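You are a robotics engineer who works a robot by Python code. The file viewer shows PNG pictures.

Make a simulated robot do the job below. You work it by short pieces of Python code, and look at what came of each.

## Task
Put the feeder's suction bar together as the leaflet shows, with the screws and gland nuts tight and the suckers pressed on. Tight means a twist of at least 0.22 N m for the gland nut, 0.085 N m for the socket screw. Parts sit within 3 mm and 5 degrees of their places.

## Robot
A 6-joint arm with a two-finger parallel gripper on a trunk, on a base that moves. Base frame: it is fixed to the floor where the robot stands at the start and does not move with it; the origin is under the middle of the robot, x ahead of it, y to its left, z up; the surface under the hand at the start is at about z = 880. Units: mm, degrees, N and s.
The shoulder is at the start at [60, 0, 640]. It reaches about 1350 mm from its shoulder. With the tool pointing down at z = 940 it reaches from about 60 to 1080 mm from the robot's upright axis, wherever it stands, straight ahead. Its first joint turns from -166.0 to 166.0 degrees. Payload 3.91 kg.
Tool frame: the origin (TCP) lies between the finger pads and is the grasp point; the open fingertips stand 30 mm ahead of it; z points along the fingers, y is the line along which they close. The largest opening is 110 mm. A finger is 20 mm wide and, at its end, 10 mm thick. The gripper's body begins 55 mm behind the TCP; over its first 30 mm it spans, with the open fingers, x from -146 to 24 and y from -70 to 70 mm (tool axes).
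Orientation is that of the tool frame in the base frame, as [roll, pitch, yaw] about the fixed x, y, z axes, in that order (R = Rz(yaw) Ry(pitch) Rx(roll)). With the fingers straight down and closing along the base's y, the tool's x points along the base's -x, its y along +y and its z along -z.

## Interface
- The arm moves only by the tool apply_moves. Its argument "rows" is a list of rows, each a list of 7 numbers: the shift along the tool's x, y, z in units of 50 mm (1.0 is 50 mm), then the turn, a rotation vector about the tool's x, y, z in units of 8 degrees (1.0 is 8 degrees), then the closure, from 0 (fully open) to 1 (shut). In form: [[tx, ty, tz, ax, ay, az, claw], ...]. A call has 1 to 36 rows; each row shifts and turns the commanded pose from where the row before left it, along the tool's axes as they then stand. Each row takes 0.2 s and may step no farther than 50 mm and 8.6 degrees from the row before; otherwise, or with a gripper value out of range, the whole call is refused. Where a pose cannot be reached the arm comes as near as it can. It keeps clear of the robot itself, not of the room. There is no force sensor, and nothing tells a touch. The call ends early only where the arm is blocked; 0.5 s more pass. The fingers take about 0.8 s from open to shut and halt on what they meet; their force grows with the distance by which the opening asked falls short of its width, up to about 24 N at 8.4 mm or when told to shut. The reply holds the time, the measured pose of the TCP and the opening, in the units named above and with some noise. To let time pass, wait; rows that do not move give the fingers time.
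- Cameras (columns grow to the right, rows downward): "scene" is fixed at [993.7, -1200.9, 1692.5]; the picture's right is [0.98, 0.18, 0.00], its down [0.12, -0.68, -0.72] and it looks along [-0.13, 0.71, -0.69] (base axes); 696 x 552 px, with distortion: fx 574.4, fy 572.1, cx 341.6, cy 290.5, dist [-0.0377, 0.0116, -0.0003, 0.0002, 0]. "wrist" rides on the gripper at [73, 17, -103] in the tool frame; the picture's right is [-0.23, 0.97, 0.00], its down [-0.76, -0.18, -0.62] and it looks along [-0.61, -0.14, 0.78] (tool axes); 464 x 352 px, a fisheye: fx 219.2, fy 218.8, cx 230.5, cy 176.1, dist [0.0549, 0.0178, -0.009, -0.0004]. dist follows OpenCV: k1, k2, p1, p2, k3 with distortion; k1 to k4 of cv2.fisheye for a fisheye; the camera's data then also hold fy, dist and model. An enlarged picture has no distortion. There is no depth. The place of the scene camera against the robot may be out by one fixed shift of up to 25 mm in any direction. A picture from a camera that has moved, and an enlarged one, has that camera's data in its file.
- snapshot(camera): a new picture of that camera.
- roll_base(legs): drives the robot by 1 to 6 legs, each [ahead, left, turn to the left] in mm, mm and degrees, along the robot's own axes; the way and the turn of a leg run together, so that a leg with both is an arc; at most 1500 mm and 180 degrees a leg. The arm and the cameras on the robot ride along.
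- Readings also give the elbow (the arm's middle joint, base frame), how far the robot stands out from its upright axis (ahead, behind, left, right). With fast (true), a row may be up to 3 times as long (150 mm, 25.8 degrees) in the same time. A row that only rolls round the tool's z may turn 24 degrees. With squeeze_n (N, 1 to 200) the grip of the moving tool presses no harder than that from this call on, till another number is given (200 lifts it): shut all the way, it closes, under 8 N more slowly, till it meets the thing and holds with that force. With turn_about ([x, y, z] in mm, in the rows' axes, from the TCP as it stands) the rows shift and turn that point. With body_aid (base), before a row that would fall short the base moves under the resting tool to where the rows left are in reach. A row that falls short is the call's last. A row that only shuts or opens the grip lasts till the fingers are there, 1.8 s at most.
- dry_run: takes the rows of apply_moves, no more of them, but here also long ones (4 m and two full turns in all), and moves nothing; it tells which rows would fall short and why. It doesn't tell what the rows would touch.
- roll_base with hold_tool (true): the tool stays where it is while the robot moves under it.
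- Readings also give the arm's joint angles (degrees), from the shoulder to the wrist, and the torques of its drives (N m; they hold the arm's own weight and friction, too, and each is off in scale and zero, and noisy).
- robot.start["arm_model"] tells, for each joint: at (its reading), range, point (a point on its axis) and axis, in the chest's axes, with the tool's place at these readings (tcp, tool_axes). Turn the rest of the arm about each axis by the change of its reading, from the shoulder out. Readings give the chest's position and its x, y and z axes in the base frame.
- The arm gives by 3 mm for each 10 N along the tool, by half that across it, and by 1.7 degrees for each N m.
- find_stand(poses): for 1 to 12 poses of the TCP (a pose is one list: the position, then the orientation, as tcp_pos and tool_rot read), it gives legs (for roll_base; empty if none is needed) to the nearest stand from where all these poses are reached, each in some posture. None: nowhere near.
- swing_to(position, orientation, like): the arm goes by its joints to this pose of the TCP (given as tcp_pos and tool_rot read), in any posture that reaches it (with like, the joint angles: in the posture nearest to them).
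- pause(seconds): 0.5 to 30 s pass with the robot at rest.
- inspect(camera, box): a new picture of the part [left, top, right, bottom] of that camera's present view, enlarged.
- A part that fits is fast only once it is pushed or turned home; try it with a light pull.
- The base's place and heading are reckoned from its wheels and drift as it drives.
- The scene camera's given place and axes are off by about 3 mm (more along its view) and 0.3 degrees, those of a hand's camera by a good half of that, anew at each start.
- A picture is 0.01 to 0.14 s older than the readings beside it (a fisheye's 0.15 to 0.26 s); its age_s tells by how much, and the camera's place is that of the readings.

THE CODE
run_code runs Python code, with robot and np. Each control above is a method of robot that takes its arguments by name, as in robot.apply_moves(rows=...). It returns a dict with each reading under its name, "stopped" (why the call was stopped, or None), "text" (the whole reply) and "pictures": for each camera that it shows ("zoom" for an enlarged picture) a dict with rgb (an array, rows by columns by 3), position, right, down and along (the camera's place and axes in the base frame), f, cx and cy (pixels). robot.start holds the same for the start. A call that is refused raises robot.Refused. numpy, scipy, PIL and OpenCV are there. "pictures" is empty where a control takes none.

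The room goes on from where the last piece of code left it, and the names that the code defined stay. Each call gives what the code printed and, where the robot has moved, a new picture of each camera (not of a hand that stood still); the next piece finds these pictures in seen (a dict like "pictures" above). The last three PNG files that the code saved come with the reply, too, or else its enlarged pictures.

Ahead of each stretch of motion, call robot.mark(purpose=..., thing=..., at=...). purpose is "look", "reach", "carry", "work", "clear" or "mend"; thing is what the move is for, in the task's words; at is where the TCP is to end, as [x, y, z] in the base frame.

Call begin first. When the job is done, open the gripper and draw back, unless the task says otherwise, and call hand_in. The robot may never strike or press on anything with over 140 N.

Request:
begin()

```text
The code runs in /workdir/runs/start0.
t: 0.0
tcp_pos: [424.6, -417.1, 1237.7]
tool_rot: [180.0, -0.1, 179.9]
opening: 110.1
joint angles: [49.0, -0.3, 0.0, 72.5, 0.0, 107.8, -49.0]
joint torques: [1.41, -23.4, 0.28, -18.09, 0.14, -0.37, 0.01]
elbow: [87.4, -31.4, 1233.6]
robot x, y, heading: [1.8, -2.3, 0.0]
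stands out: [572.0, 305.0, 305.0, 486.0]
chest position: [61.9, -2.1, 639.5]
chest axes: [[1.0, 0.0, -0.0022], [0.0, 1.0, 0.0014], [0.0022, -0.0014, 1.0]]
at 0 s; pictures: scene, wrist
```

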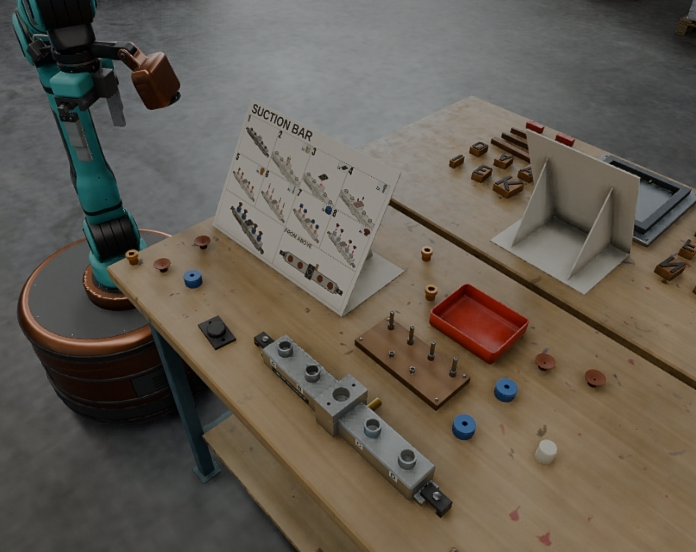

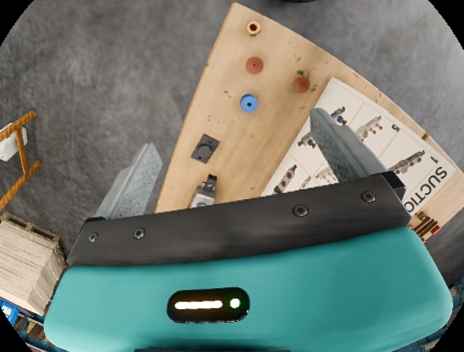

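```python
print(robot.start.keys())
print(robot.start['text'])
print(robot.start['arm_model'])
from PIL import Image
def zoom(cam,box,name):
    r=robot.inspect(camera=cam,box=box)
    p=r['pictures']['zoom']
    Image.fromarray(p['rgb']).save(name)
    print(name,p['rgb'].shape,{k:v for k,v in p.items() if k!='rgb'})
    return p
z1=zoom('scene',[205,95,405,320],'leaf.png')
z2=zoom('scene',[240,310,470,525],'bar.png')
z3=zoom('scene',[410,230,620,480],'parts.png')
```

```text
dict_keys(['stopped', 'text', 't', 'tcp_pos', 'tool_rot', 'opening', 'joint angles', 'joint torques', 'elbow', 'robot x, y, heading', 'stands out', 'chest position', 'chest axes', 'pictures', 'arm_model'])
t: 0.0
tcp_pos: [424.6, -417.1, 1237.7]
tool_rot: [180.0, -0.1, 179.9]
opening: 110.1
joint angles: [49.0, -0.3, 0.0, 72.5, 0.0, 107.8, -49.0]
joint torques: [1.41, -23.4, 0.28, -18.09, 0.14, -0.37, 0.01]
elbow: [87.4, -31.4, 1233.6]
robot x, y, heading: [1.8, -2.3, 0.0]
stands out: [572.0, 305.0, 305.0, 486.0]
chest position: [61.9, -2.1, 639.5]
chest axes: [[1.0, 0.0, -0.0022], [0.0, 1.0, 0.0014], [0.0022, -0.0014, 1.0]]
{'at': [48.95, -0.32, 0.0, 72.46, 0.03, 107.79, -48.96], 'range': [[-164.0, 164.0], [-84.0, 118.0], [0.0, 0.0], [2.0, 147.0], [-164.0, 164.0], [-115.0, 115.0], [-172.0, 172.0]], 'point': [[-1.1, 0.7, -149.3], [-1.4, 0.9, 0.7], [-2.5, 1.9, 178.5], [25.5, -30.6, 593.8], [125.4, -145.4, 691.9], [357.7, -412.4, 806.9], [357.9, -412.5, 736.9]], 'axis': [[0.0022, -0.0014, -1.0], [0.7542, 0.6567, 0.0007], [0.0, 0.0, 0.0], [0.7542, 0.6567, 0.0007], [0.6244, -0.7174, 0.309], [0.7541, 0.6568, 0.0012], [0.0034, -0.002, -1.0]], 'slides': [False, False, False, False, False, False, False], 'tcp': [358.4, -412.8, 601.9], 'tool_axes': [[-1.0, -0.0002, -0.0034], [-0.0002, 1.0, -0.002], [0.0034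, -0.002, -1.0]]}
leaf.png (549, 696, 3) {'position': array([  993.7, -1200.9,  1692.5]), 'right': array([0.9838, 0.1791, 0.    ]), 'down': array([ 0.1235, -0.6783, -0.7243]), 'along': array([-0.1297,  0.7126, -0.6895]), 'f': 1388.7, 'cx': 437.1, 'cy': 477.3, 'age_s': 0.103}
bar.png (549, 696, 3) {'position': array([  993.7, -1200.9,  1692.5]), 'right': array([0.9838, 0.1791, 0.    ]), 'down': array([ 0.1235, -0.6783, -0.7243]), 'along': array([-0.1297,  0.7126, -0.6895]), 'f': 1448.4, 'cx': 313.8, 'cy': -49.4, 'age_s': 0.103}
parts.png (549, 696, 3) {'position': array([  993.7, -1200.9,  1692.5]), 'right': array([0.9838, 0.1791, 0.    ]), 'down': array([ 0.1235, -0.6783, -0.7243]), 'along': array([-0.1297,  0.7126, -0.6895]), 'f': 1242.9, 'cx': -30.9, 'cy': 132.3, 'age_s': 0.103}
at 0 s; pictures: leaf.png, bar.png, parts.png
```

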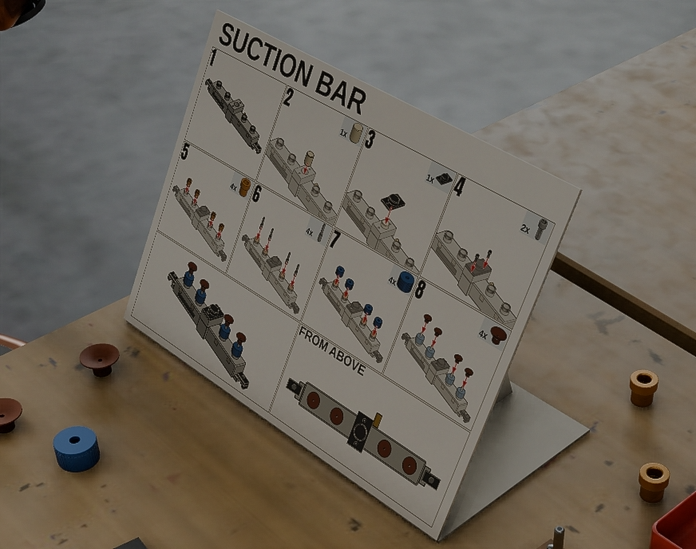

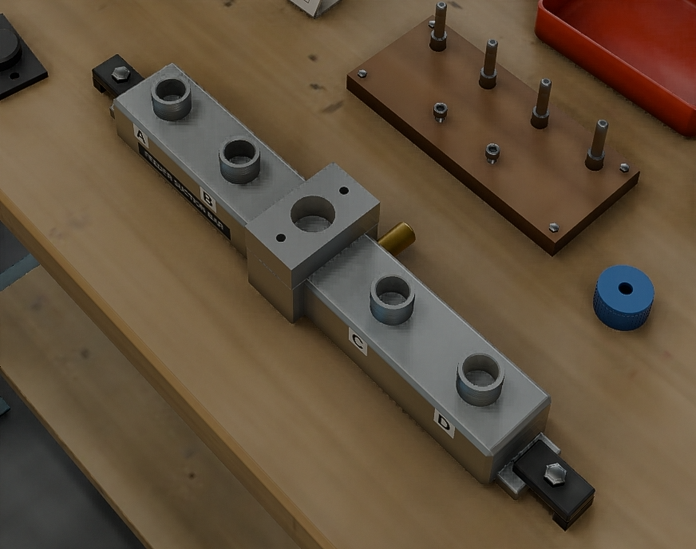

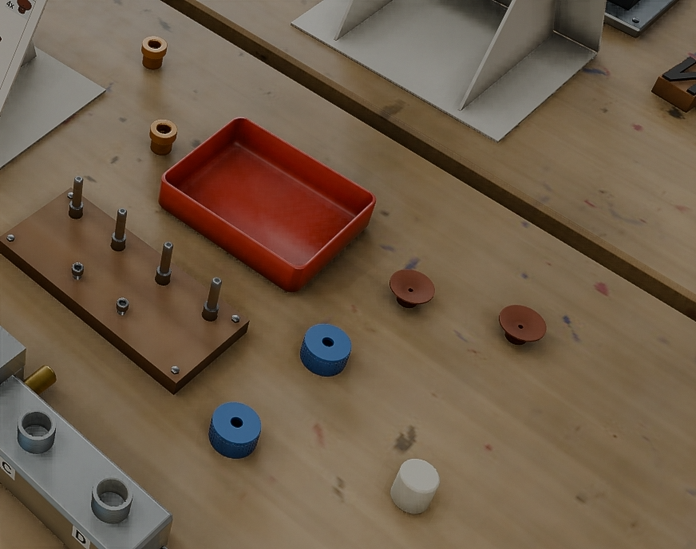

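```python
z=zoom('scene',[235,105,320,190],'l1.png')
z=zoom('scene',[295,135,400,235],'l2.png')
z=zoom('scene',[215,160,305,260],'l3.png')
```

```text
l1.png (549, 696, 3) {'position': array([  993.7, -1200.9,  1692.5]), 'right': array([0.9838, 0.1791, 0.    ]), 'down': array([ 0.1235, -0.6783, -0.7243]), 'along': array([-0.1297,  0.7126, -0.6895]), 'f': 3662.5, 'cx': 758.5, 'cy': 1193.1, 'age_s': 0.103}
l2.png (549, 696, 3) {'position': array([  993.7, -1200.9,  1692.5]), 'right': array([0.9838, 0.1791, 0.    ]), 'down': array([ 0.1235, -0.6783, -0.7243]), 'along': array([-0.1297,  0.7126, -0.6895]), 'f': 3128.0, 'cx': 315.6, 'cy': 852.6, 'age_s': 0.103}
l3.png (549, 696, 3) {'position': array([  993.7, -1200.9,  1692.5]), 'right': array([0.9838, 0.1791, 0.    ]), 'down': array([ 0.1235, -0.6783, -0.7243]), 'along': array([-0.1297,  0.7126, -0.6895]), 'f': 3128.0, 'cx': 793.6, 'cy': 715.9, 'age_s': 0.103}
at 0 s; pictures: l1.png, l2.png, l3.png
```

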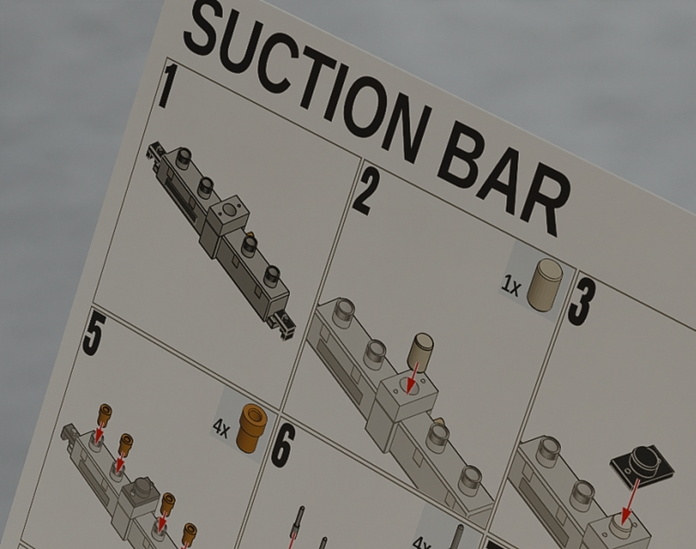

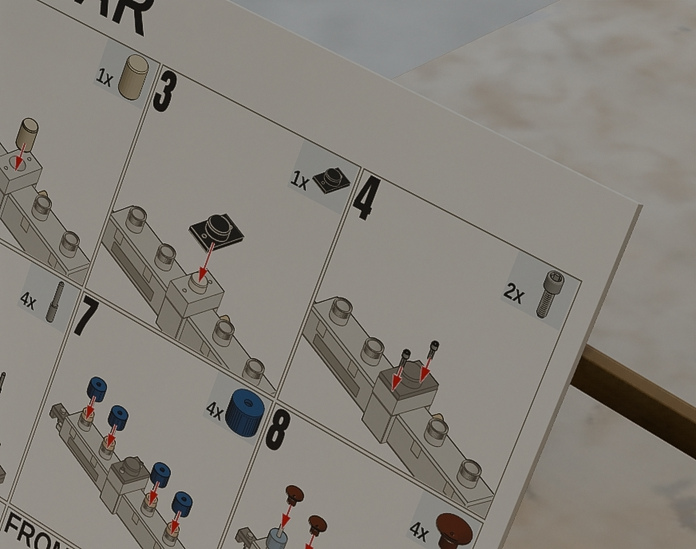

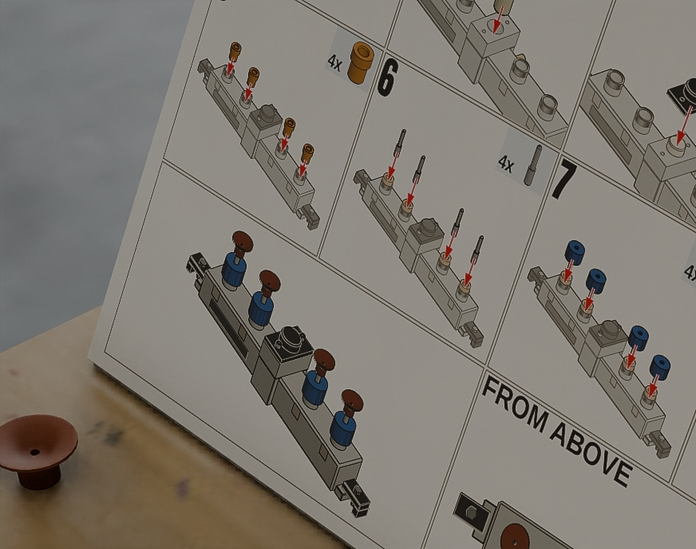

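```python
z=zoom('scene',[280,180,380,280],'l4.png')
z=zoom('scene',[265,220,365,315],'l5.png')
z=zoom('scene',[105,220,255,360],'l6.png')
```

```text
l4.png (549, 696, 3) {'position': array([  993.7, -1200.9,  1692.5]), 'right': array([0.9838, 0.1791, 0.    ]), 'down': array([ 0.1235, -0.6783, -0.7243]), 'along': array([-0.1297,  0.7126, -0.6895]), 'f': 3136.1, 'cx': 411.4, 'cy': 606.7, 'age_s': 0.103}
l5.png (549, 696, 3) {'position': array([  993.7, -1200.9,  1692.5]), 'right': array([0.9838, 0.1791, 0.    ]), 'down': array([ 0.1235, -0.6783, -0.7243]), 'along': array([-0.1297,  0.7126, -0.6895]), 'f': 3303.8, 'cx': 501.2, 'cy': 407.7, 'age_s': 0.103}
l6.png (549, 696, 3) {'position': array([  993.7, -1200.9,  1692.5]), 'right': array([0.9838, 0.1791, 0.    ]), 'down': array([ 0.1235, -0.6783, -0.7243]), 'along': array([-0.1297,  0.7126, -0.6895]), 'f': 2228.8, 'cx': 978.3, 'cy': 276.3, 'age_s': 0.103}
at 0 s; pictures: l4.png, l5.png, l6.png
```

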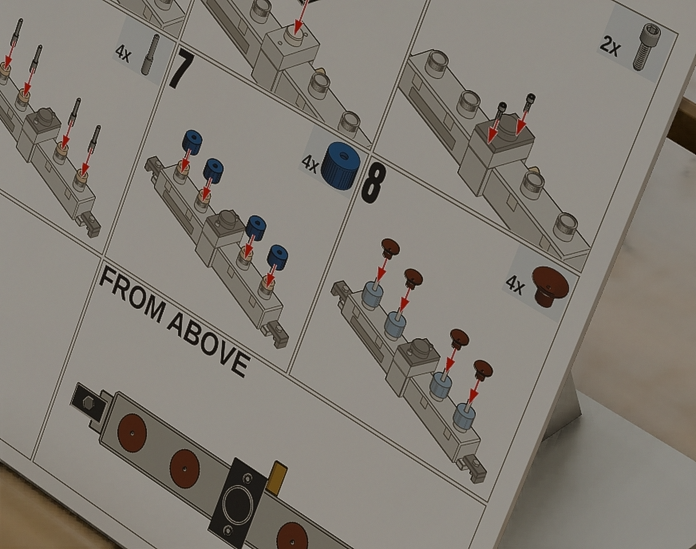

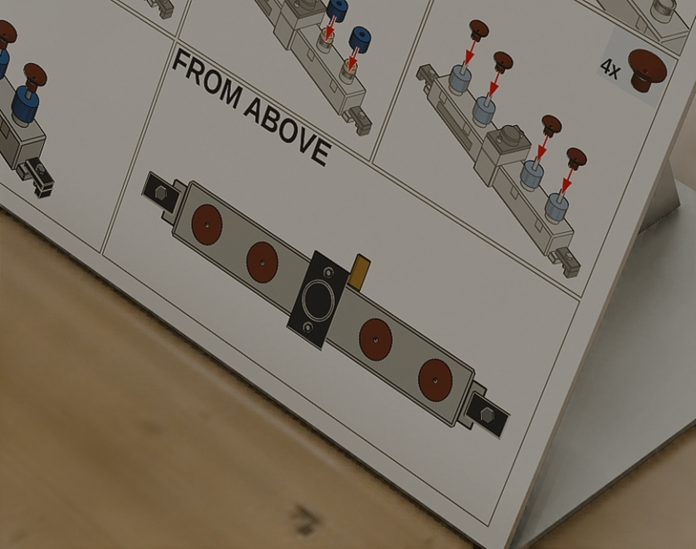

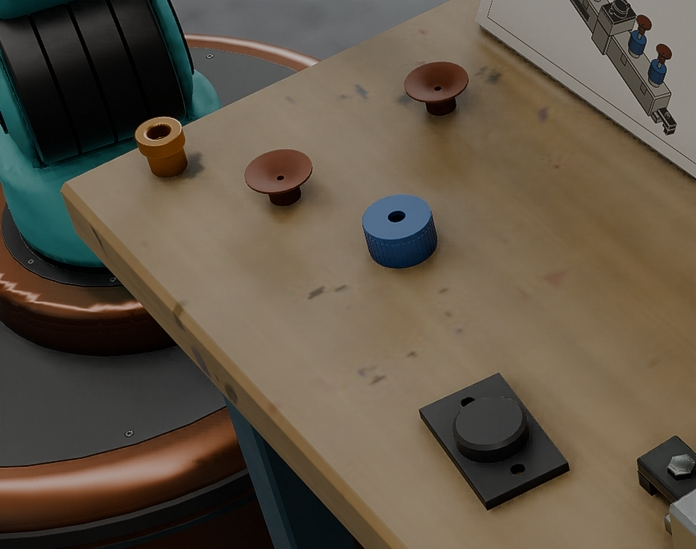

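```python
z=zoom('wrist',[150,0,464,240],'w1.png')
z=zoom('scene',[330,90,696,380],'s2.png')
z=zoom('scene',[400,330,696,552],'s3.png')
print(seen.keys(), {k:v for k,v in seen['wrist'].items() if k!='rgb'})
```

```text
w1.png (464, 464, 3) {'position': array([ 350.6, -398.8, 1340.9]), 'right': array([2.272e-01, 9.738e-01, 1.000e-04]), 'down': array([ 0.7624, -0.1779,  0.6222]), 'along': array([ 0.6058, -0.1413, -0.7829]), 'f': 177.5, 'cx': 83.1, 'cy': 380.5, 'age_s': 0.218}
s2.png (549, 696, 3) {'position': array([  993.7, -1200.9,  1692.5]), 'right': array([0.9838, 0.1791, 0.    ]), 'down': array([ 0.1235, -0.6783, -0.7243]), 'along': array([-0.1297,  0.7126, -0.6895]), 'f': 1067.1, 'cx': 24.3, 'cy': 379.7, 'age_s': 0.103}
s3.png (549, 696, 3) {'position': array([  993.7, -1200.9,  1692.5]), 'right': array([0.9838, 0.1791, 0.    ]), 'down': array([ 0.1235, -0.6783, -0.7243]), 'along': array([-0.1297,  0.7126, -0.6895]), 'f': 1320.7, 'cx': -134.4, 'cy': -78.8, 'age_s': 0.103}
dict_keys(['scene', 'wrist']) {'position': array([ 350.6, -398.8, 1340.9]), 'right': array([2.272e-01, 9.738e-01, 1.000e-04]), 'down': array([ 0.7624, -0.1779,  0.6222]), 'along': array([ 0.6058, -0.1413, -0.7829]), 'f': 219.2, 'cx': 230.5, 'cy': 176.1, 'fy': 218.8, 'dist': array([ 0.0549,  0.0178, -0.009 , -0.0004]), 'model': 'fisheye', 'age_s': 0.218}
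at 0 s; pictures: w1.png, s2.png, s3.png
```

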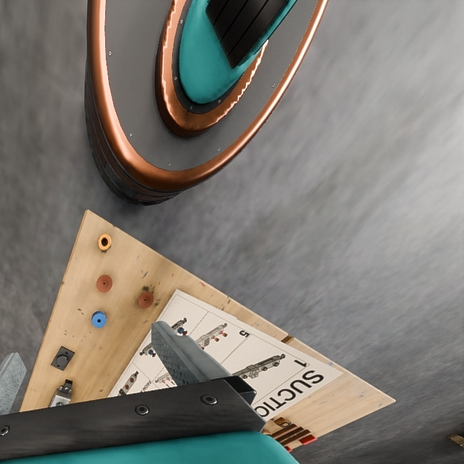

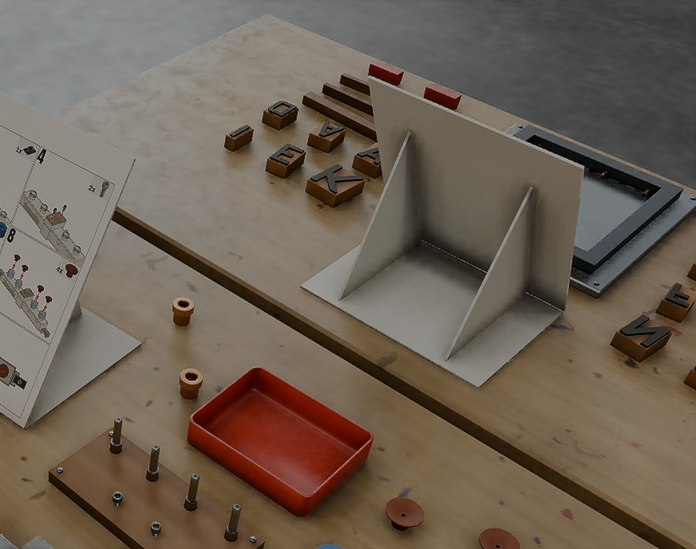

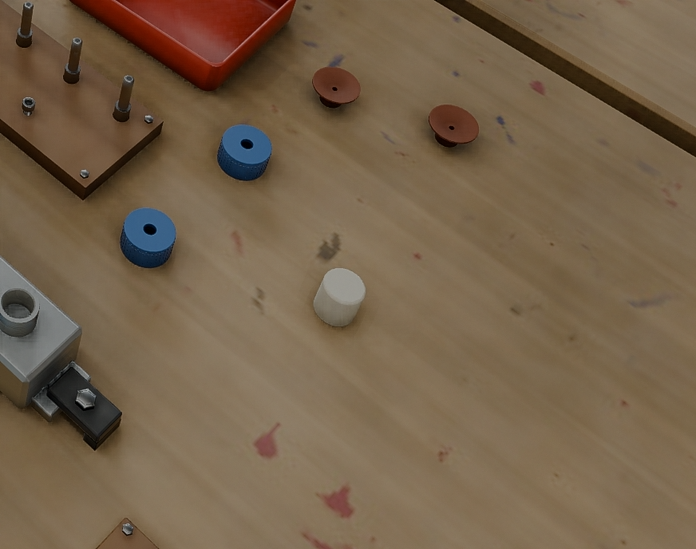

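```python
import cv2
from scipy.spatial.transform import Rotation as Rot
np.set_printoptions(precision=2,suppress=True,linewidth=150)
def ray(p,u,v):
    f=p['f'];fy=p.get('fy',f)
    if 'dist' in p and p.get('dist') is not None:
        K=np.array([[f,0,p['cx']],[0,fy,p['cy']],[0,0,1.]])
        pt=np.array([[[u,v]]],float)
        if p.get('model')=='fisheye':
            x,y=cv2.fisheye.undistortPoints(pt,K,np.array(p['dist'],float))[0,0]
        else:
            x,y=cv2.undistortPoints(pt,K,np.array(p['dist'],float))[0,0]
    else:
        x=(u-p['cx'])/f;y=(v-p['cy'])/fy
    d=x*np.array(p['right'])+y*np.array(p['down'])+np.array(p['along'])
    return np.array(p['position'],float),d/np.linalg.norm(d)
def onz(p,u,v,z):
    o,d=ray(p,u,v); return o+d*(z-o[2])/d[2]
def proj(p,X):
    X=np.atleast_2d(np.array(X,float))-np.array(p['position'])
    c=np.stack([X@np.array(p['right']),X@np.array(p['down']),X@np.array(p['along'])],1)
    f=p['f'];fy=p.get('fy',f)
    K=np.array([[f,0,p['cx']],[0,fy,p['cy']],[0,0,1.]])
    if p.get('dist') is not None:
        if p.get('model')=='fisheye':
            return cv2.fisheye.projectPoints(c[None],np.zeros(3),np.zeros(3),K,np.array(p['dist'],float))[0][0]
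        return cv2.projectPoints(c,np.zeros(3),np.zeros(3),K,np.array(p['dist'],float))[0][:,0]
    return np.stack([f*c[:,0]/c[:,2]+p['cx'],fy*c[:,1]/c[:,2]+p['cy']],1)
S0=robot.start['pictures']['scene'];W0=robot.start['pictures']['wrist']
print({k:v for k,v in S0.items() if k!='rgb'})
for n,u,v,z in [('bush1',132,254,900),('suck1',163,264,895),('suck2',202,241,895),('nut1',192,276,898),('cover',215,327,892),
 ('A',285,346,935),('B',312,370,935),('mid',341,395,935),('C',373,425,935),('D',408,456,935),('bush2',427,250,900),('bush3',431,290,900),('nut2',506,387,898),('nut3',464,424,898),('filter',547,447,905),('suck3',545,361,895),('suck4',595,377,895),('plate2',454,540,892),
 ('leafL',213,228,880),('leafR',342,316,880),('leafback',404,270,880),('tablecorner',108,266,880),('tableedge',372,550,880),('tableback',696,388,880),('stem1',392,313,925),('stem4',455,358,925),('scr1',392,354,900),('scr2',412,369,900)]:
    print(n,onz(S0,u,v,z))
for n,u,v,z in [('bush1',253,27,900),('suck1',255,65,895),('suck2',302,85,895),('nut1',249,103,898),('cover',205,150,892),('corner',235,2,880)]:
    print(n,onz(W0,u,v,z))
z=zoom('scene',[400,470,520,552],'s3.png')
```

```text
{'position': array([  993.7, -1200.9,  1692.5]), 'right': array([0.98, 0.18, 0.  ]), 'down': array([ 0.12, -0.68, -0.72]), 'along': array([-0.13,  0.71, -0.69]), 'f': 574.4, 'cx': 341.6, 'cy': 290.5, 'fy': 572.1, 'dist': array([-0.04,  0.01, -0.  ,  0.  ,  0.  ]), 'model': 'radial', 'age_s': 0.103}
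bush1 [ 379.4  -350.12  900.  ]
suck1 [ 455.62 -364.04  895.  ]
suck2 [ 509.97 -274.75  895.  ]
nut1 [ 532.29 -392.26  898.  ]
cover [ 624.79 -515.89  892.  ]
A [ 779.62 -573.75  935.  ]
B [ 837.2  -617.13  935.  ]
mid [ 894.04 -658.72  935.  ]
C [ 952.57 -705.49  935.  ]
D [1010.78 -749.34  935.  ]
bush2 [1003.57 -223.22  900.  ]
bush3 [1020.66 -348.33  900.  ]
nut2 [1163.83 -565.88  898.  ]
nut3 [1095.08 -653.45  898.  ]
filter [1222.81 -678.21  905.  ]
suck3 [1234.94 -492.38  895.  ]
suck4 [1319.16 -514.15  895.  ]
plate2 [1087.96 -843.89  892.  ]
leafL [ 509.02 -206.69  880.  ]
leafR [ 854.67 -432.64  880.  ]
leafback [ 960.38 -274.72  880.  ]
tablecorner [ 330.15 -375.85  880.  ]
tableedge [ 977.14 -872.89  880.  ]
tableback [1499.29 -495.52  880.  ]
stem1 [ 952.55 -450.89  925.  ]
stem4 [1072.41 -539.65  925.  ]
scr1 [ 963.24 -528.81  900.  ]
scr2 [1001.73 -556.69  900.  ]
bush1 [ 362.57 -359.48  900.  ]
suck1 [ 435.78 -369.46  895.  ]
suck2 [ 493.98 -280.04  895.  ]
nut1 [ 511.38 -396.51  898.  ]
cover [ 605.75 -521.31  892.  ]
corner [ 309.17 -380.59  880.  ]
s3.png (549, 696, 3) {'position': array([  993.7, -1200.9,  1692.5]), 'right': array([0.98, 0.18, 0.  ]), 'down': array([ 0.12, -0.68, -0.72]), 'along': array([-0.13,  0.71, -0.69]), 'f': 3285.0, 'cx': -335.3, 'cy': -1002.2, 'age_s': 0.103}
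at 0 s; pictures: s3.png
```

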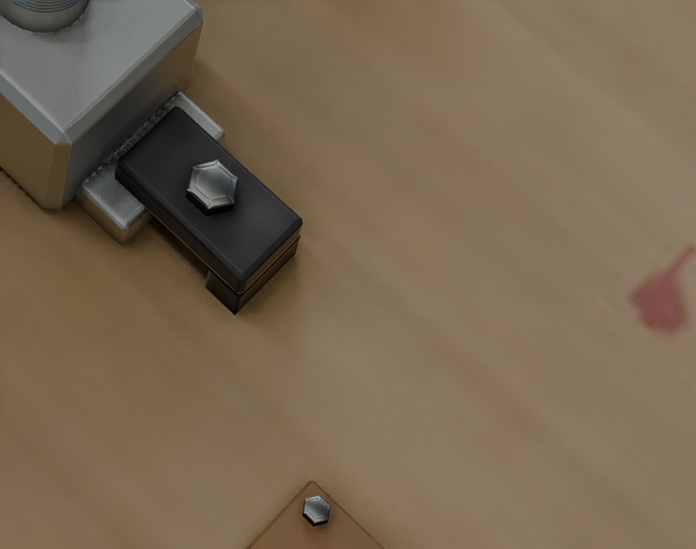

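```python
Z0={}
def zc(cam,u,v,w=116,name=None):
    h=w*549/696 if cam=='scene' else w
    box=[u-w/2,v-h/2,u+w/2,v+h/2]
    r=robot.inspect(camera=cam,box=[float(b) for b in box])
    p=r['pictures']['zoom']
    if name: Image.fromarray(p['rgb']).save(name)
    return p
def bright(a,g=0.6):
    return (255*(a/255.)**g).astype(np.uint8)
for n,u,v in [('mid',341,400),('AB',295,358),('CD',392,445),('plateL',400,340),('plateR',440,370),('bush23',430,270),('nuts',485,405),('sucks',570,370),('filter',547,450),('cover',216,332),('left',163,262)]:
    Z0[n]=zc('scene',u,v)
    print(n,Z0[n]['f'],Z0[n]['cx'],Z0[n]['cy'])
def save(p,name,g=0.7): Image.fromarray(bright(p['rgb'],g)).save(name)
save(Z0['mid'],'a.png');save(Z0['plateL'],'b.png');save(Z0['CD'],'c.png')
```

```text
mid 3408.9 351.5 -379.7
AB 3418.5 626.1 -129.9
CD 3393.0 48.3 -645.9
plateL 3421.7 -0.9 -22.3
plateR 3408.9 -238.2 -200.9
bush23 3421.7 -179.8 397.5
nuts 3389.9 -502.9 -407.7
sucks 3376.2 -1004.9 -198.9
filter 3355.6 -862.6 -669.6
cover 3412.1 1096.8 25.6
left 3406.1 1412.4 445.1
at 0 s; pictures: a.png, b.png, c.png
```

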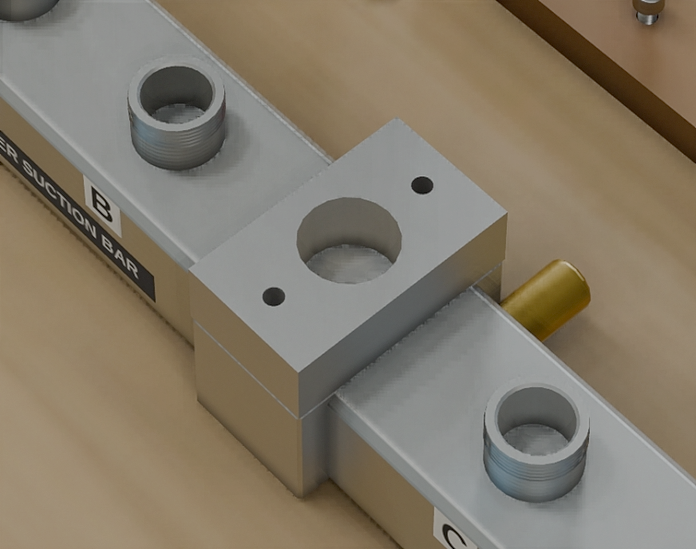

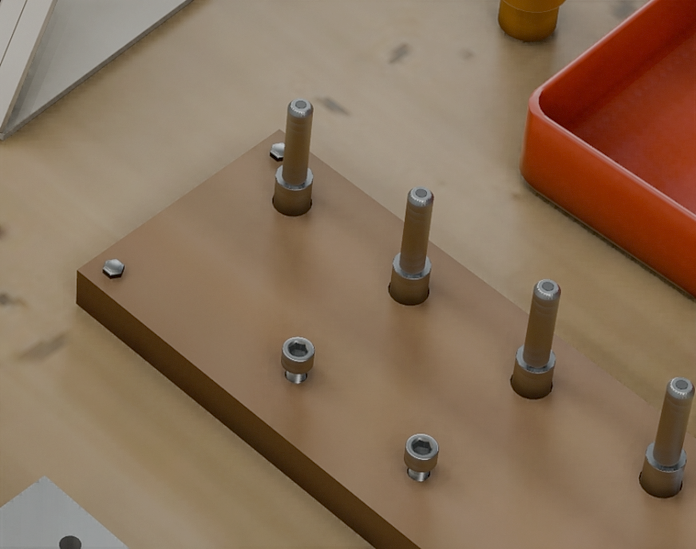

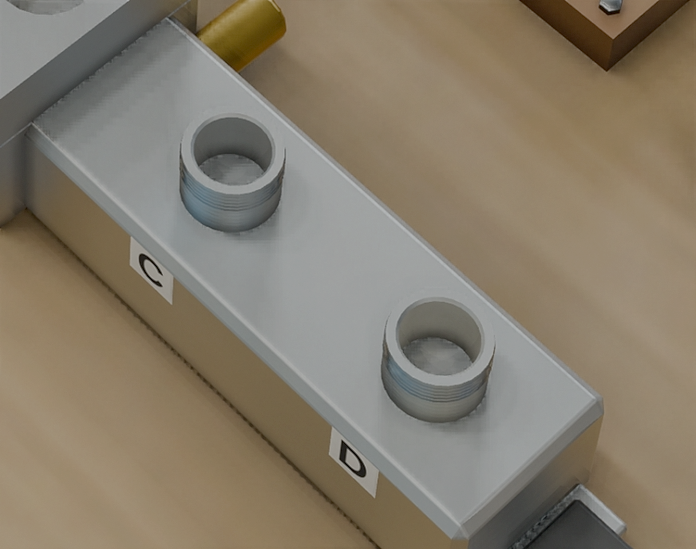

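```python
save(Z0['bush23'],'a.png');save(Z0['nuts'],'b.png');save(Z0['sucks'],'c.png')
```

```text
at 0 s; pictures: a.png, b.png, c.png
```

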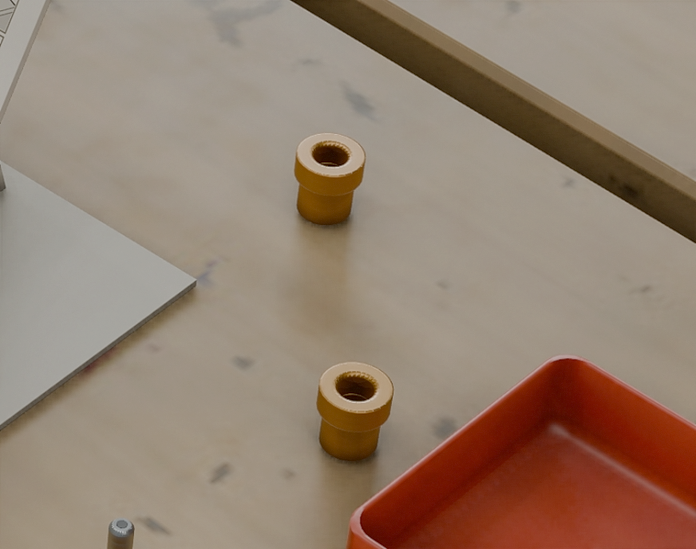

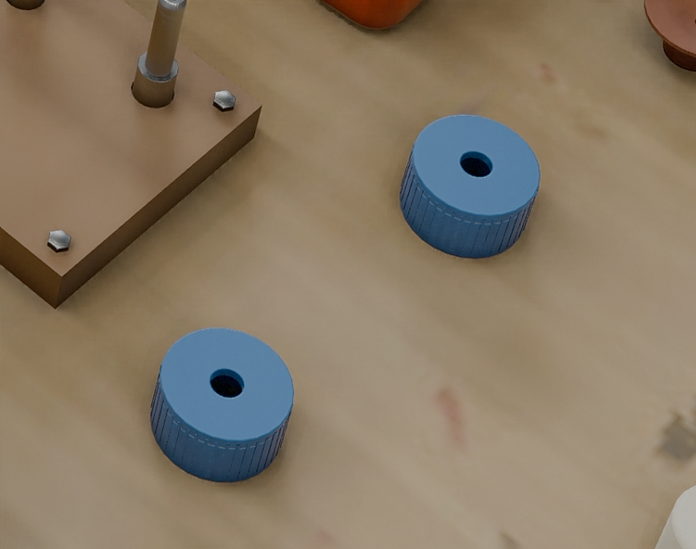

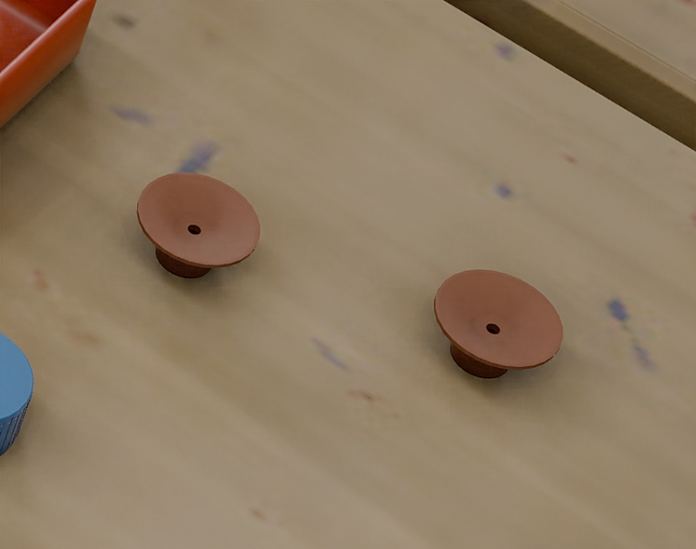

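```python
save(Z0['filter'],'a.png');save(Z0['cover'],'b.png');save(Z0['left'],'c.png')
```

```text
at 0 s; pictures: a.png, b.png, c.png
```

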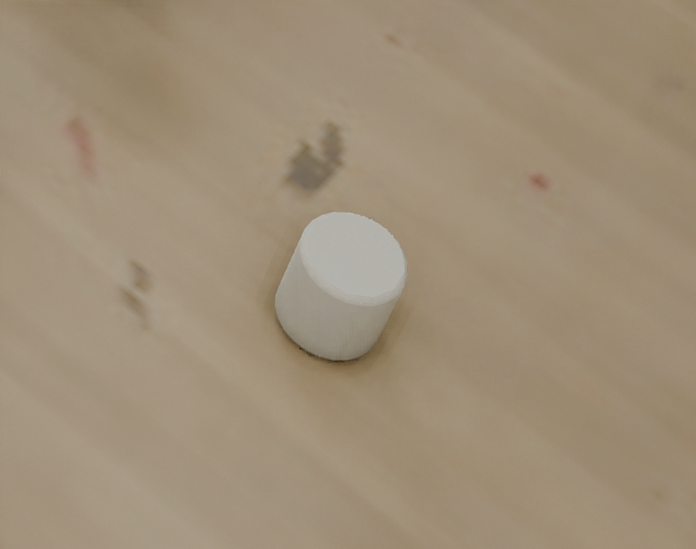

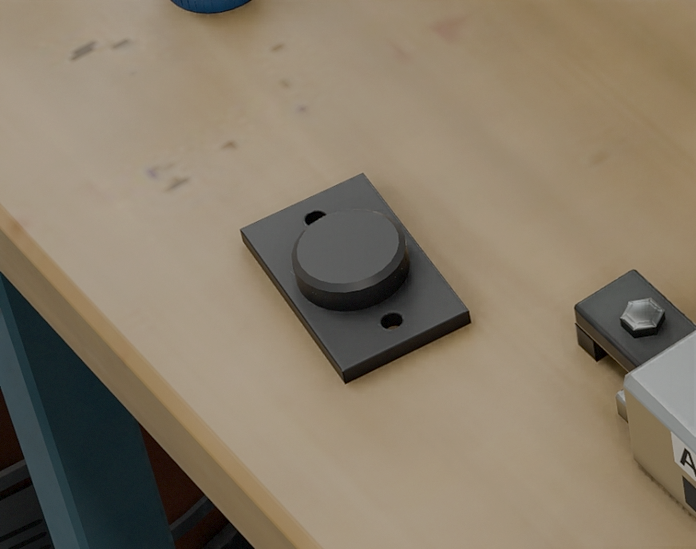

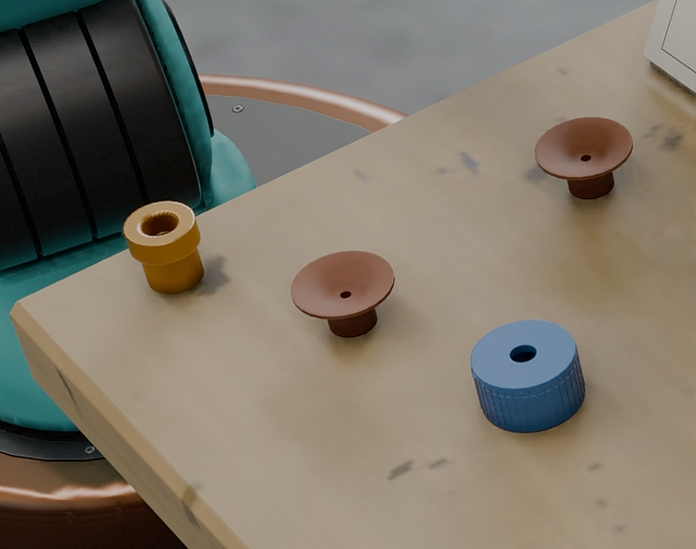

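```python
a=onz(S0,108,266,880);b=onz(S0,372,550,880)
A_=onz(S0,285,346,935);D_=onz(S0,408,456,935)
print(np.degrees(np.arctan2(*(b-a)[1::-1])),np.degrees(np.arctan2(*(D_-A_)[1::-1])))
ang=-37.5
e=np.array([np.cos(np.radians(ang)),np.sin(np.radians(ang))]);n_=np.array([-e[1],e[0]])
O=np.array([310,-381.])
def sd2xy(s,d): return O+s*e+d*n_
def xy2sd(p): q=np.array(p[:2])-O; return np.array([q@e,q@n_])
for u,v in [(35,112),(42,165),(5,200),(10,212),(62,240),(45,310),(5,300)]:
    P=onz(W0,u,v,0);print(u,v,P,xy2sd(P))
im=cv2.resize(W0['rgb'],None,fx=2,fy=2,interpolation=cv2.INTER_CUBIC)
for s,d in [(-250,-400),(150,-400),(540,-400)]:
    c=sd2xy(s,d);pts=[[c[0]+305*np.cos(t),c[1]+305*np.sin(t),0] for t in np.linspace(0,6.3,40)]
    q=proj(W0,pts)*2
    cv2.polylines(im,[q.astype(np.int32)],True,(255,0,0),1)
Image.fromarray(im).save('a.png')
def tri(obs):
    A=np.zeros((3,3));b=np.zeros(3)
    for o,d in obs:
        M=np.eye(3)-np.outer(d,d);A+=M;b+=M@o
    X=np.linalg.solve(A,b)
    return X,[round(float(np.linalg.norm(np.cross(X-o,d))),2) for o,d in obs]
for z in [1060,1080,1100,1120]:
    print(z,xy2sd(onz(S0,250,99,z)-[20,5,0]),xy2sd(onz(S0,402,173,z)-[20,5,0]))
print(xy2sd(onz(S0,213,228,880)-[20,5,0]),xy2sd(onz(S0,342,316,880)-[20,5,0]),xy2sd(onz(S0,404,270,880)-[20,5,0]))
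```

```text
-37.53317001044697 -37.22063283266821
35 112 [  404.7  -1999.52     0.  ] [ 1060.42 -1226.41]
42 165 [  857.52 -2329.31     0.  ] [ 1620.43 -1212.39]
5 200 [ 1114.83 -3525.18     0.  ] [ 2552.57 -2004.5 ]
10 212 [ 1315.61 -3678.25     0.  ] [ 2805.04 -2003.7 ]
62 240 [ 1944.46 -3099.27     0.  ] [ 2951.48 -1161.55]
45 310 [ 6068.94 -8882.69     0.  ] [ 9744.38 -3239.02]
5 300 [  6464.23 -13220.17      0.  ] [12698.48 -6439.54]
1060 [-128.99  491.93] [360.4 521.6]
1080 [-92.38 468.46] [381.53 497.19]
1100 [-55.78 444.98] [402.67 472.78]
1120 [-19.17 421.51] [423.8  448.36]
[ 38.95 243.3 ] [450.73 274.46] [438.46 464.11]
at 0 s; pictures: a.png
```

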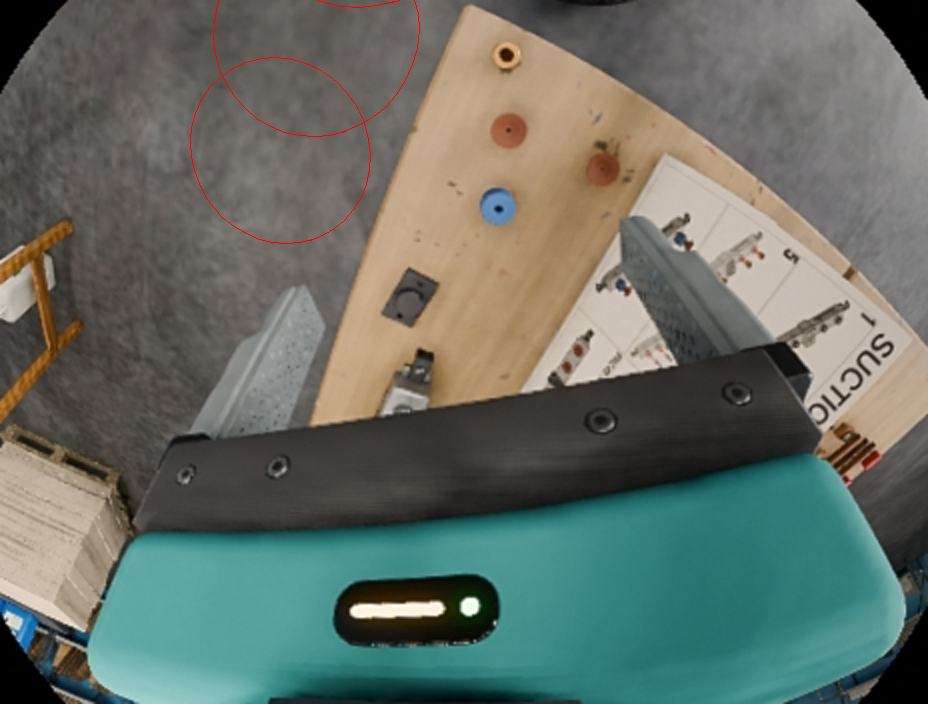

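```python
LOG=[]
def rec(r):
    global last
    last=r
    LOG.append({k:v for k,v in r.items() if k not in('pictures','text')})
    return r
last=robot.start
tgt=sd2xy(680+417,-390+424)
robot.mark(purpose='reach',thing='filter',at=[float(tgt[0]),float(tgt[1]),1238.])
r=rec(robot.roll_base(legs=[[-373,-447,52.5]]))
print(r['text'])
bx,by,bh=r['robot x, y, heading'];print(xy2sd([bx,by]))
W1=r['pictures'].get('wrist')
if r['stopped'] is None:
    dv=sd2xy(680,-390)-[bx,by];c,s=np.cos(np.radians(bh)),np.sin(np.radians(bh))
    leg=[float(c*dv[0]+s*dv[1]),float(-s*dv[0]+c*dv[1]),0.]
    print(leg)
    if abs(leg[0])<60:
        r=rec(robot.roll_base(legs=[leg]));print(r['text'])
```

```text
t: 3.3
tcp_pos: [437.8, -463.8, 1238.2]
tool_rot: [179.9, -0.1, -128.7]
opening: 110.1
joint angles: [48.9, -0.3, 0.0, 72.4, 0.0, 107.9, -48.9]
joint torques: [1.67, -23.2, 0.47, -18.11, 0.22, -0.34, -0.01]
elbow: [-70.8, -487.9, 1232.7]
robot x, y, heading: [-151.0, -535.9, 51.2]
stands out: [573.0, 305.0, 305.0, 486.0]
chest position: [-113.1, -488.6, 639.1]
chest axes: [[0.6252, 0.7805, -0.0023], [-0.7805, 0.6252, 0.0013], [0.0024, 0.001, 1.0]]
[-271.44 -403.53]
[35.111577000540535, -950.8869058858744, 0.0]
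t: 8.3
tcp_pos: [1195.9, -1028.5, 1238.2]
tool_rot: [180.0, -0.1, -129.3]
opening: 110.1
joint angles: [48.9, -0.3, 0.0, 72.4, 0.0, 107.9, -48.9]
joint torques: [1.62, -22.39, 0.24, -18.04, 0.21, -0.35, -0.03]
elbow: [685.1, -1043.8, 1234.5]
robot x, y, heading: [602.6, -1094.5, 50.4]
stands out: [572.0, 305.0, 305.0, 486.0]
chest position: [643.7, -1046.4, 639.4]
chest axes: [[0.6334, 0.7739, -0.0021], [-0.7739, 0.6334, 0.0014], [0.0024, 0.0007, 1.0]]
at 8 s; pictures: scene, wrist
```

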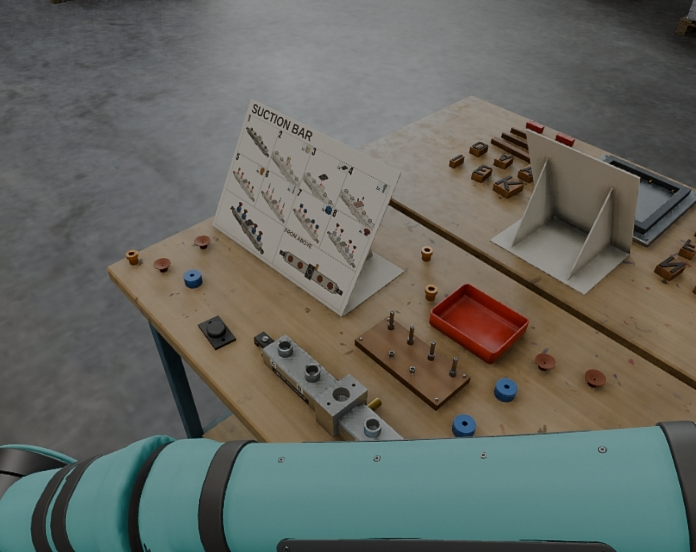

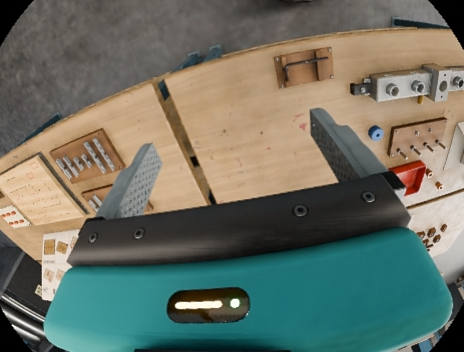

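```python
W2=seen['wrist'];print({k:v for k,v in W2.items() if k!='rgb'})
K1=zc('wrist',304,66,80,'a.png');print({k:v for k,v in K1.items() if k!='rgb'})
K2=zc('wrist',400,110,128,'b.png')
K3=zc('wrist',410,180,100,'c.png')
Image.fromarray(cv2.resize(W1['rgb'],None,fx=2,fy=2,interpolation=cv2.INTER_CUBIC)).save('c.png')
```

```text
{'position': array([ 1134.6, -1072.9,  1342.4]), 'right': array([-0.61,  0.79,  0.  ]), 'down': array([0.62, 0.48, 0.62]), 'along': array([ 0.49,  0.38, -0.78]), 'f': 219.2, 'cx': 230.5, 'cy': 176.1, 'fy': 218.8, 'dist': array([ 0.05,  0.02, -0.01, -0.  ]), 'model': 'fisheye', 'age_s': 0.225}
{'position': array([ 1134.6, -1072.9,  1342.4]), 'right': array([-0.61,  0.79,  0.  ]), 'down': array([0.62, 0.48, 0.62]), 'along': array([ 0.49,  0.38, -0.78]), 'f': 874.6, 'cx': -122.3, 'cy': 754.4, 'age_s': 0.225}
Traceback (most recent call last):
  File "code11", line 6, in <module>
    Image.fromarray(cv2.resize(W1['rgb'],None,fx=2,fy=2,interpolation=cv2.INTER_CUBIC)).save('c.png')
                               ~~^^^^^^^
TypeError: 'NoneType' object is not subscriptable
at 8 s; pictures: a.png, b.png, c.png
```

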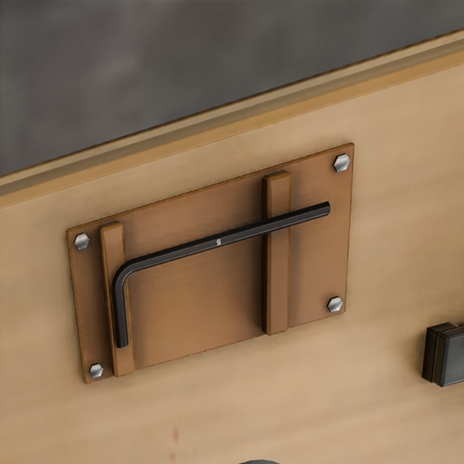

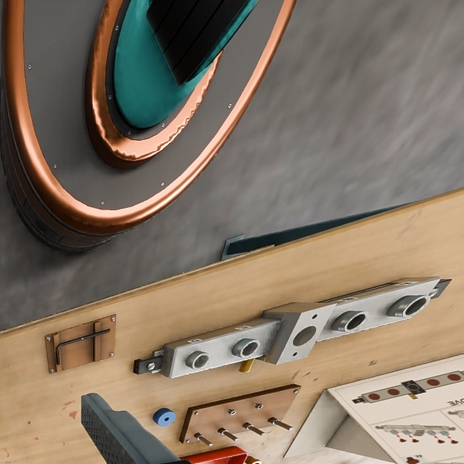

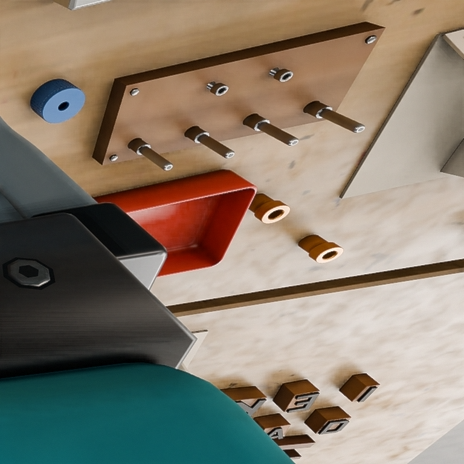

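```python
def topmap(p,s0,s1,d0,d1,z,res,shift=(0,0,0)):
    ss=np.arange(s0,s1,res);dd=np.arange(d1,d0,-res)
    Sg,Dg=np.meshgrid(ss,dd)
    XY=O+Sg[...,None]*e+Dg[...,None]*n_
    X=np.concatenate([XY,np.full(Sg.shape+(1,),z)],-1).reshape(-1,3)+np.array(shift)
    q=proj(p,X).reshape(Sg.shape+(2,)).astype(np.float32)
    front=((X-p['position'])@p['along']>0).reshape(Sg.shape)
    im=cv2.remap(p['rgb'],q[...,0],q[...,1],cv2.INTER_CUBIC)
    im[~front]=0
    return im
m1=topmap(S0,-100,1500,-60,700,880,1.6,(20,5,0));m2=topmap(W2,-100,1500,-60,700,880,1.6)
m=np.vstack([bright(m1,0.7),m2]).copy()
for s in range(0,1500,100):
    x=int((s+100)/1.6);cv2.line(m,(x,0),(x,8),(255,255,0));cv2.putText(m,str(s),(x-10,20),0,0.35,(255,255,0))
for k in (0,m1.shape[0]):
  for d in range(0,700,100):
    y=int((700-d)/1.6)+k;cv2.line(m,(0,y),(8,y),(255,255,0));cv2.putText(m,str(d),(10,y+4),0,0.35,(255,255,0))
Image.fromarray(m).save('a.png')
```

```text
at 8 s; pictures: a.png
```

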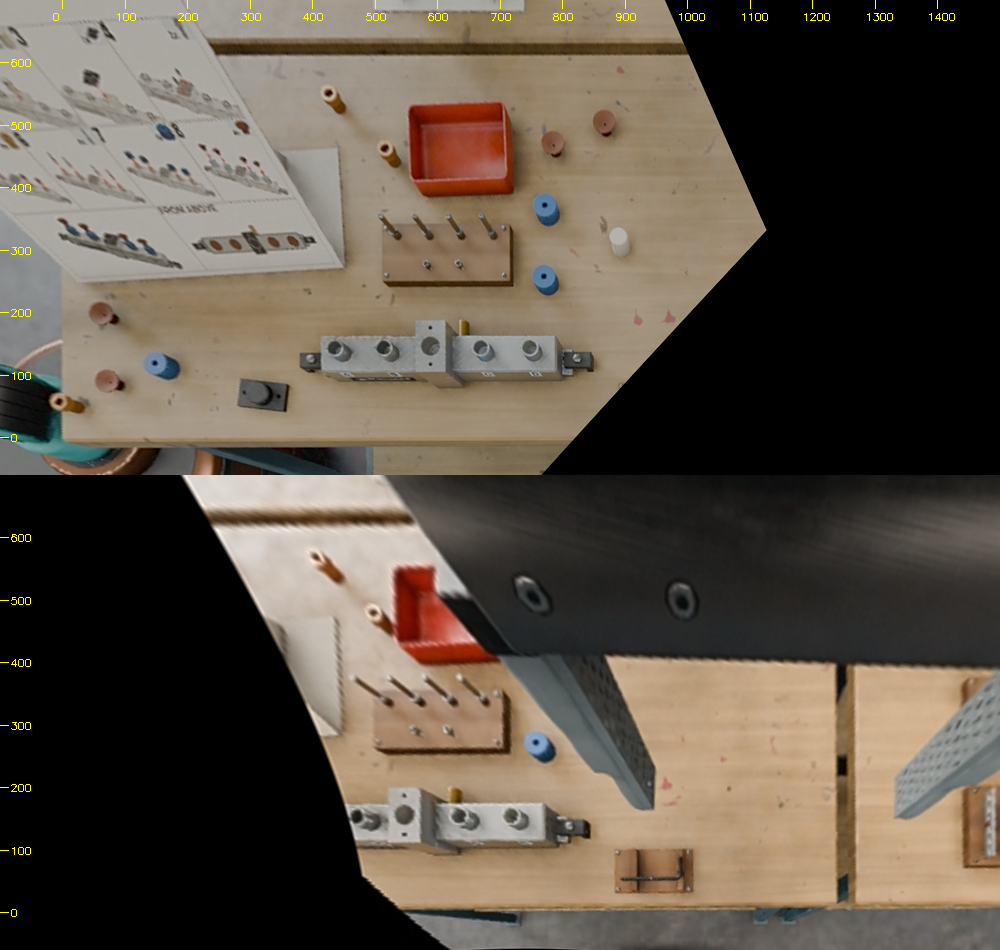

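```python
def Rof(yaw,tx=0,ty=0):
    return Rot.from_rotvec(np.radians([tx,ty,0]))*Rot.from_euler('xyz',[180,0,yaw],degrees=True)
def meas(r=None):
    r=r or last
    return np.array(r['tcp_pos'],float),Rot.from_euler('xyz',r['tool_rot'],degrees=True)
# commanded pose: x,y,z,yaw,tiltx,tilty,opening
CMD=np.array(list(last['tcp_pos'])+[last['tool_rot'][2],0,0,110.])
def dense(wps,blend):
    pts=[wps[0]]
    for i in range(1,len(wps)):
        a=pts[-1];b=wps[i]
        if i<len(wps)-1 and blend>0:
            c=wps[i+1];la=np.linalg.norm((b-wps[i-1])[:3])+1e-6;lc=np.linalg.norm((c-b)[:3])+1e-6
            bl=blend[i-1] if hasattr(blend,'__len__') else blend
            fa=min(0.5 if i>1 else 0.9,bl/la);fc=min(0.5 if i<len(wps)-2 else 0.9,bl/lc)
            p0=b+(wps[i-1]-b)*fa;p2=b+(c-b)*fc
            for t in np.linspace(0,1,30)[1:]: pts.append(a+(p0-a)*t)
            for t in np.linspace(0,1,30)[1:]: pts.append((1-t)**2*p0+2*t*(1-t)*b+t*t*p2)
        else:
            for t in np.linspace(0,1,30)[1:]: pts.append(a+(b-a)*t)
    return np.array(pts)
def sample(wps,v=46,w=7.8,blend=40,ramp=1.5,vend=None):
    P=dense([np.array(x,float) for x in wps],blend)
    dP=np.diff(P,axis=0)
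    m=np.maximum(np.linalg.norm(dP[:,:3],axis=1)/v,np.linalg.norm(dP[:,3:6],axis=1)/w)+1e-9
    L=np.concatenate([[0],np.cumsum(m)]);T=L[-1]
    ta=min(ramp,np.sqrt(T*ramp)) if ramp>0 else 0
    vm=ta/ramp if ramp>0 else 1
    TT=T/vm+ta;N=max(1,int(np.ceil(TT-1e-6)))
    out=[]
    for t in np.arange(1,N+1)*TT/N:
        if ta>0 and t<ta: l=vm*t*t/2/ta
        elif ta>0 and t>TT-ta: l=T-vm*(TT-t)**2/2/ta
        else: l=vm*(t-ta/2)
        out.append([np.interp(l,L,P[:,k]) for k in range(7)])
    return np.array(out)
def torows(c0,seq):
    rows=[];p=c0[:3];R=Rof(*c0[3:6])
    for q in seq:
        R2=Rof(*q[3:6]);t=R.inv().apply(q[:3]-p)/50;a=np.degrees((R.inv()*R2).as_rotvec())/8
        t[np.abs(t)<1e-9]=0;a[np.abs(a)<1e-9]=0
        rows.append([float(x) for x in list(t)+list(a)+[np.clip(1-q[6]/110,0,1)]]);p=q[:3];R=R2
    return rows
def status():
    p,R=meas();dR=np.degrees((R*Rof(*CMD[3:6]).inv()).as_rotvec())
    print('t',last['t'],'tcp',p,'sd',xy2sd(p),'meas-cmd',p-CMD[:3],'rot',dR,'open',last['opening'],'stop',last['stopped'])
    print('   J',last['joint angles'],'T',last['joint torques'])
def runseq(seq,quiet=False,**kw):
    global CMD
    seq=np.array(seq,float)
    for i in range(0,len(seq),36):
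        part=seq[i:i+36]
        r=rec(robot.apply_moves(rows=torows(CMD,part),**kw));CMD=part[-1].copy()
        LOG[-1]['cmd']=CMD.copy()
        if r['stopped']:
            print('STOPPED',r['text']);break
    if not quiet: status()
    return r
def W(p=None,z=None,yaw=None,tilt=None,op=None,base=None):
    q=(CMD if base is None else base).copy()
    if p is not None:
        q[:len(p)]=p
    if z is not None:q[2]=z
    if yaw is not None:q[3]=yaw
    if tilt is not None:q[4:6]=tilt
    if op is not None:q[6]=op
    return q
def go(*wps,v=46,w=7.8,blend=40,ramp=1.5,quiet=False,dry=False,**kw):
    seq=sample([CMD]+list(wps),v,w,blend,ramp)
    if dry:
        print(len(seq),robot.dry_run(rows=torows(CMD,seq[:36]))['text']);return
    return runseq(seq,quiet,**kw)
def mark(purpose,thing,at): robot.mark(purpose=purpose,thing=thing,at=[float(x) for x in at[:3]])
SH={}
def shot(name,cam='wrist'):
    r=robot.snapshot(camera=cam);p=r['pictures'][cam];SH[name]=p;return p
r=robot.snapshot(camera='wrist');print(r.keys(),r['text'])
# pictures from here for later calibration
SH['w2']=W2;SH['w2key']=K1
SH['w2bar']=zc('wrist',395,86,60);SH['w2mid']=zc('wrist',438,82,50);SH['w2plate']=zc('wrist',418,138,64)
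Y0=-127.5
t=W(sd2xy(905,290),1140,Y0,op=70)
mark('reach','filter',t)
go(t)
```

```text
dict_keys(['stopped', 'text', 'taken', 'pictures']) taken
t 11.7 tcp [1203.8 -704.6 1140.9] sd [906.09 287.38] meas-cmd [-0.73 -2.74  0.9 ] rot [-0.12  0.34 -0.  ] open 70.3 stop None
   J [19.4, 7.0, 0.0, 74.5, 0.1, 98.6, -21.1] T [1.17, -31.53, 0.38, -19.28, 0.12, -0.24, 0.01]
at 12 s; pictures: scene, wrist, 033_zoom.png, 034_zoom.png, 035_zoom.png
```

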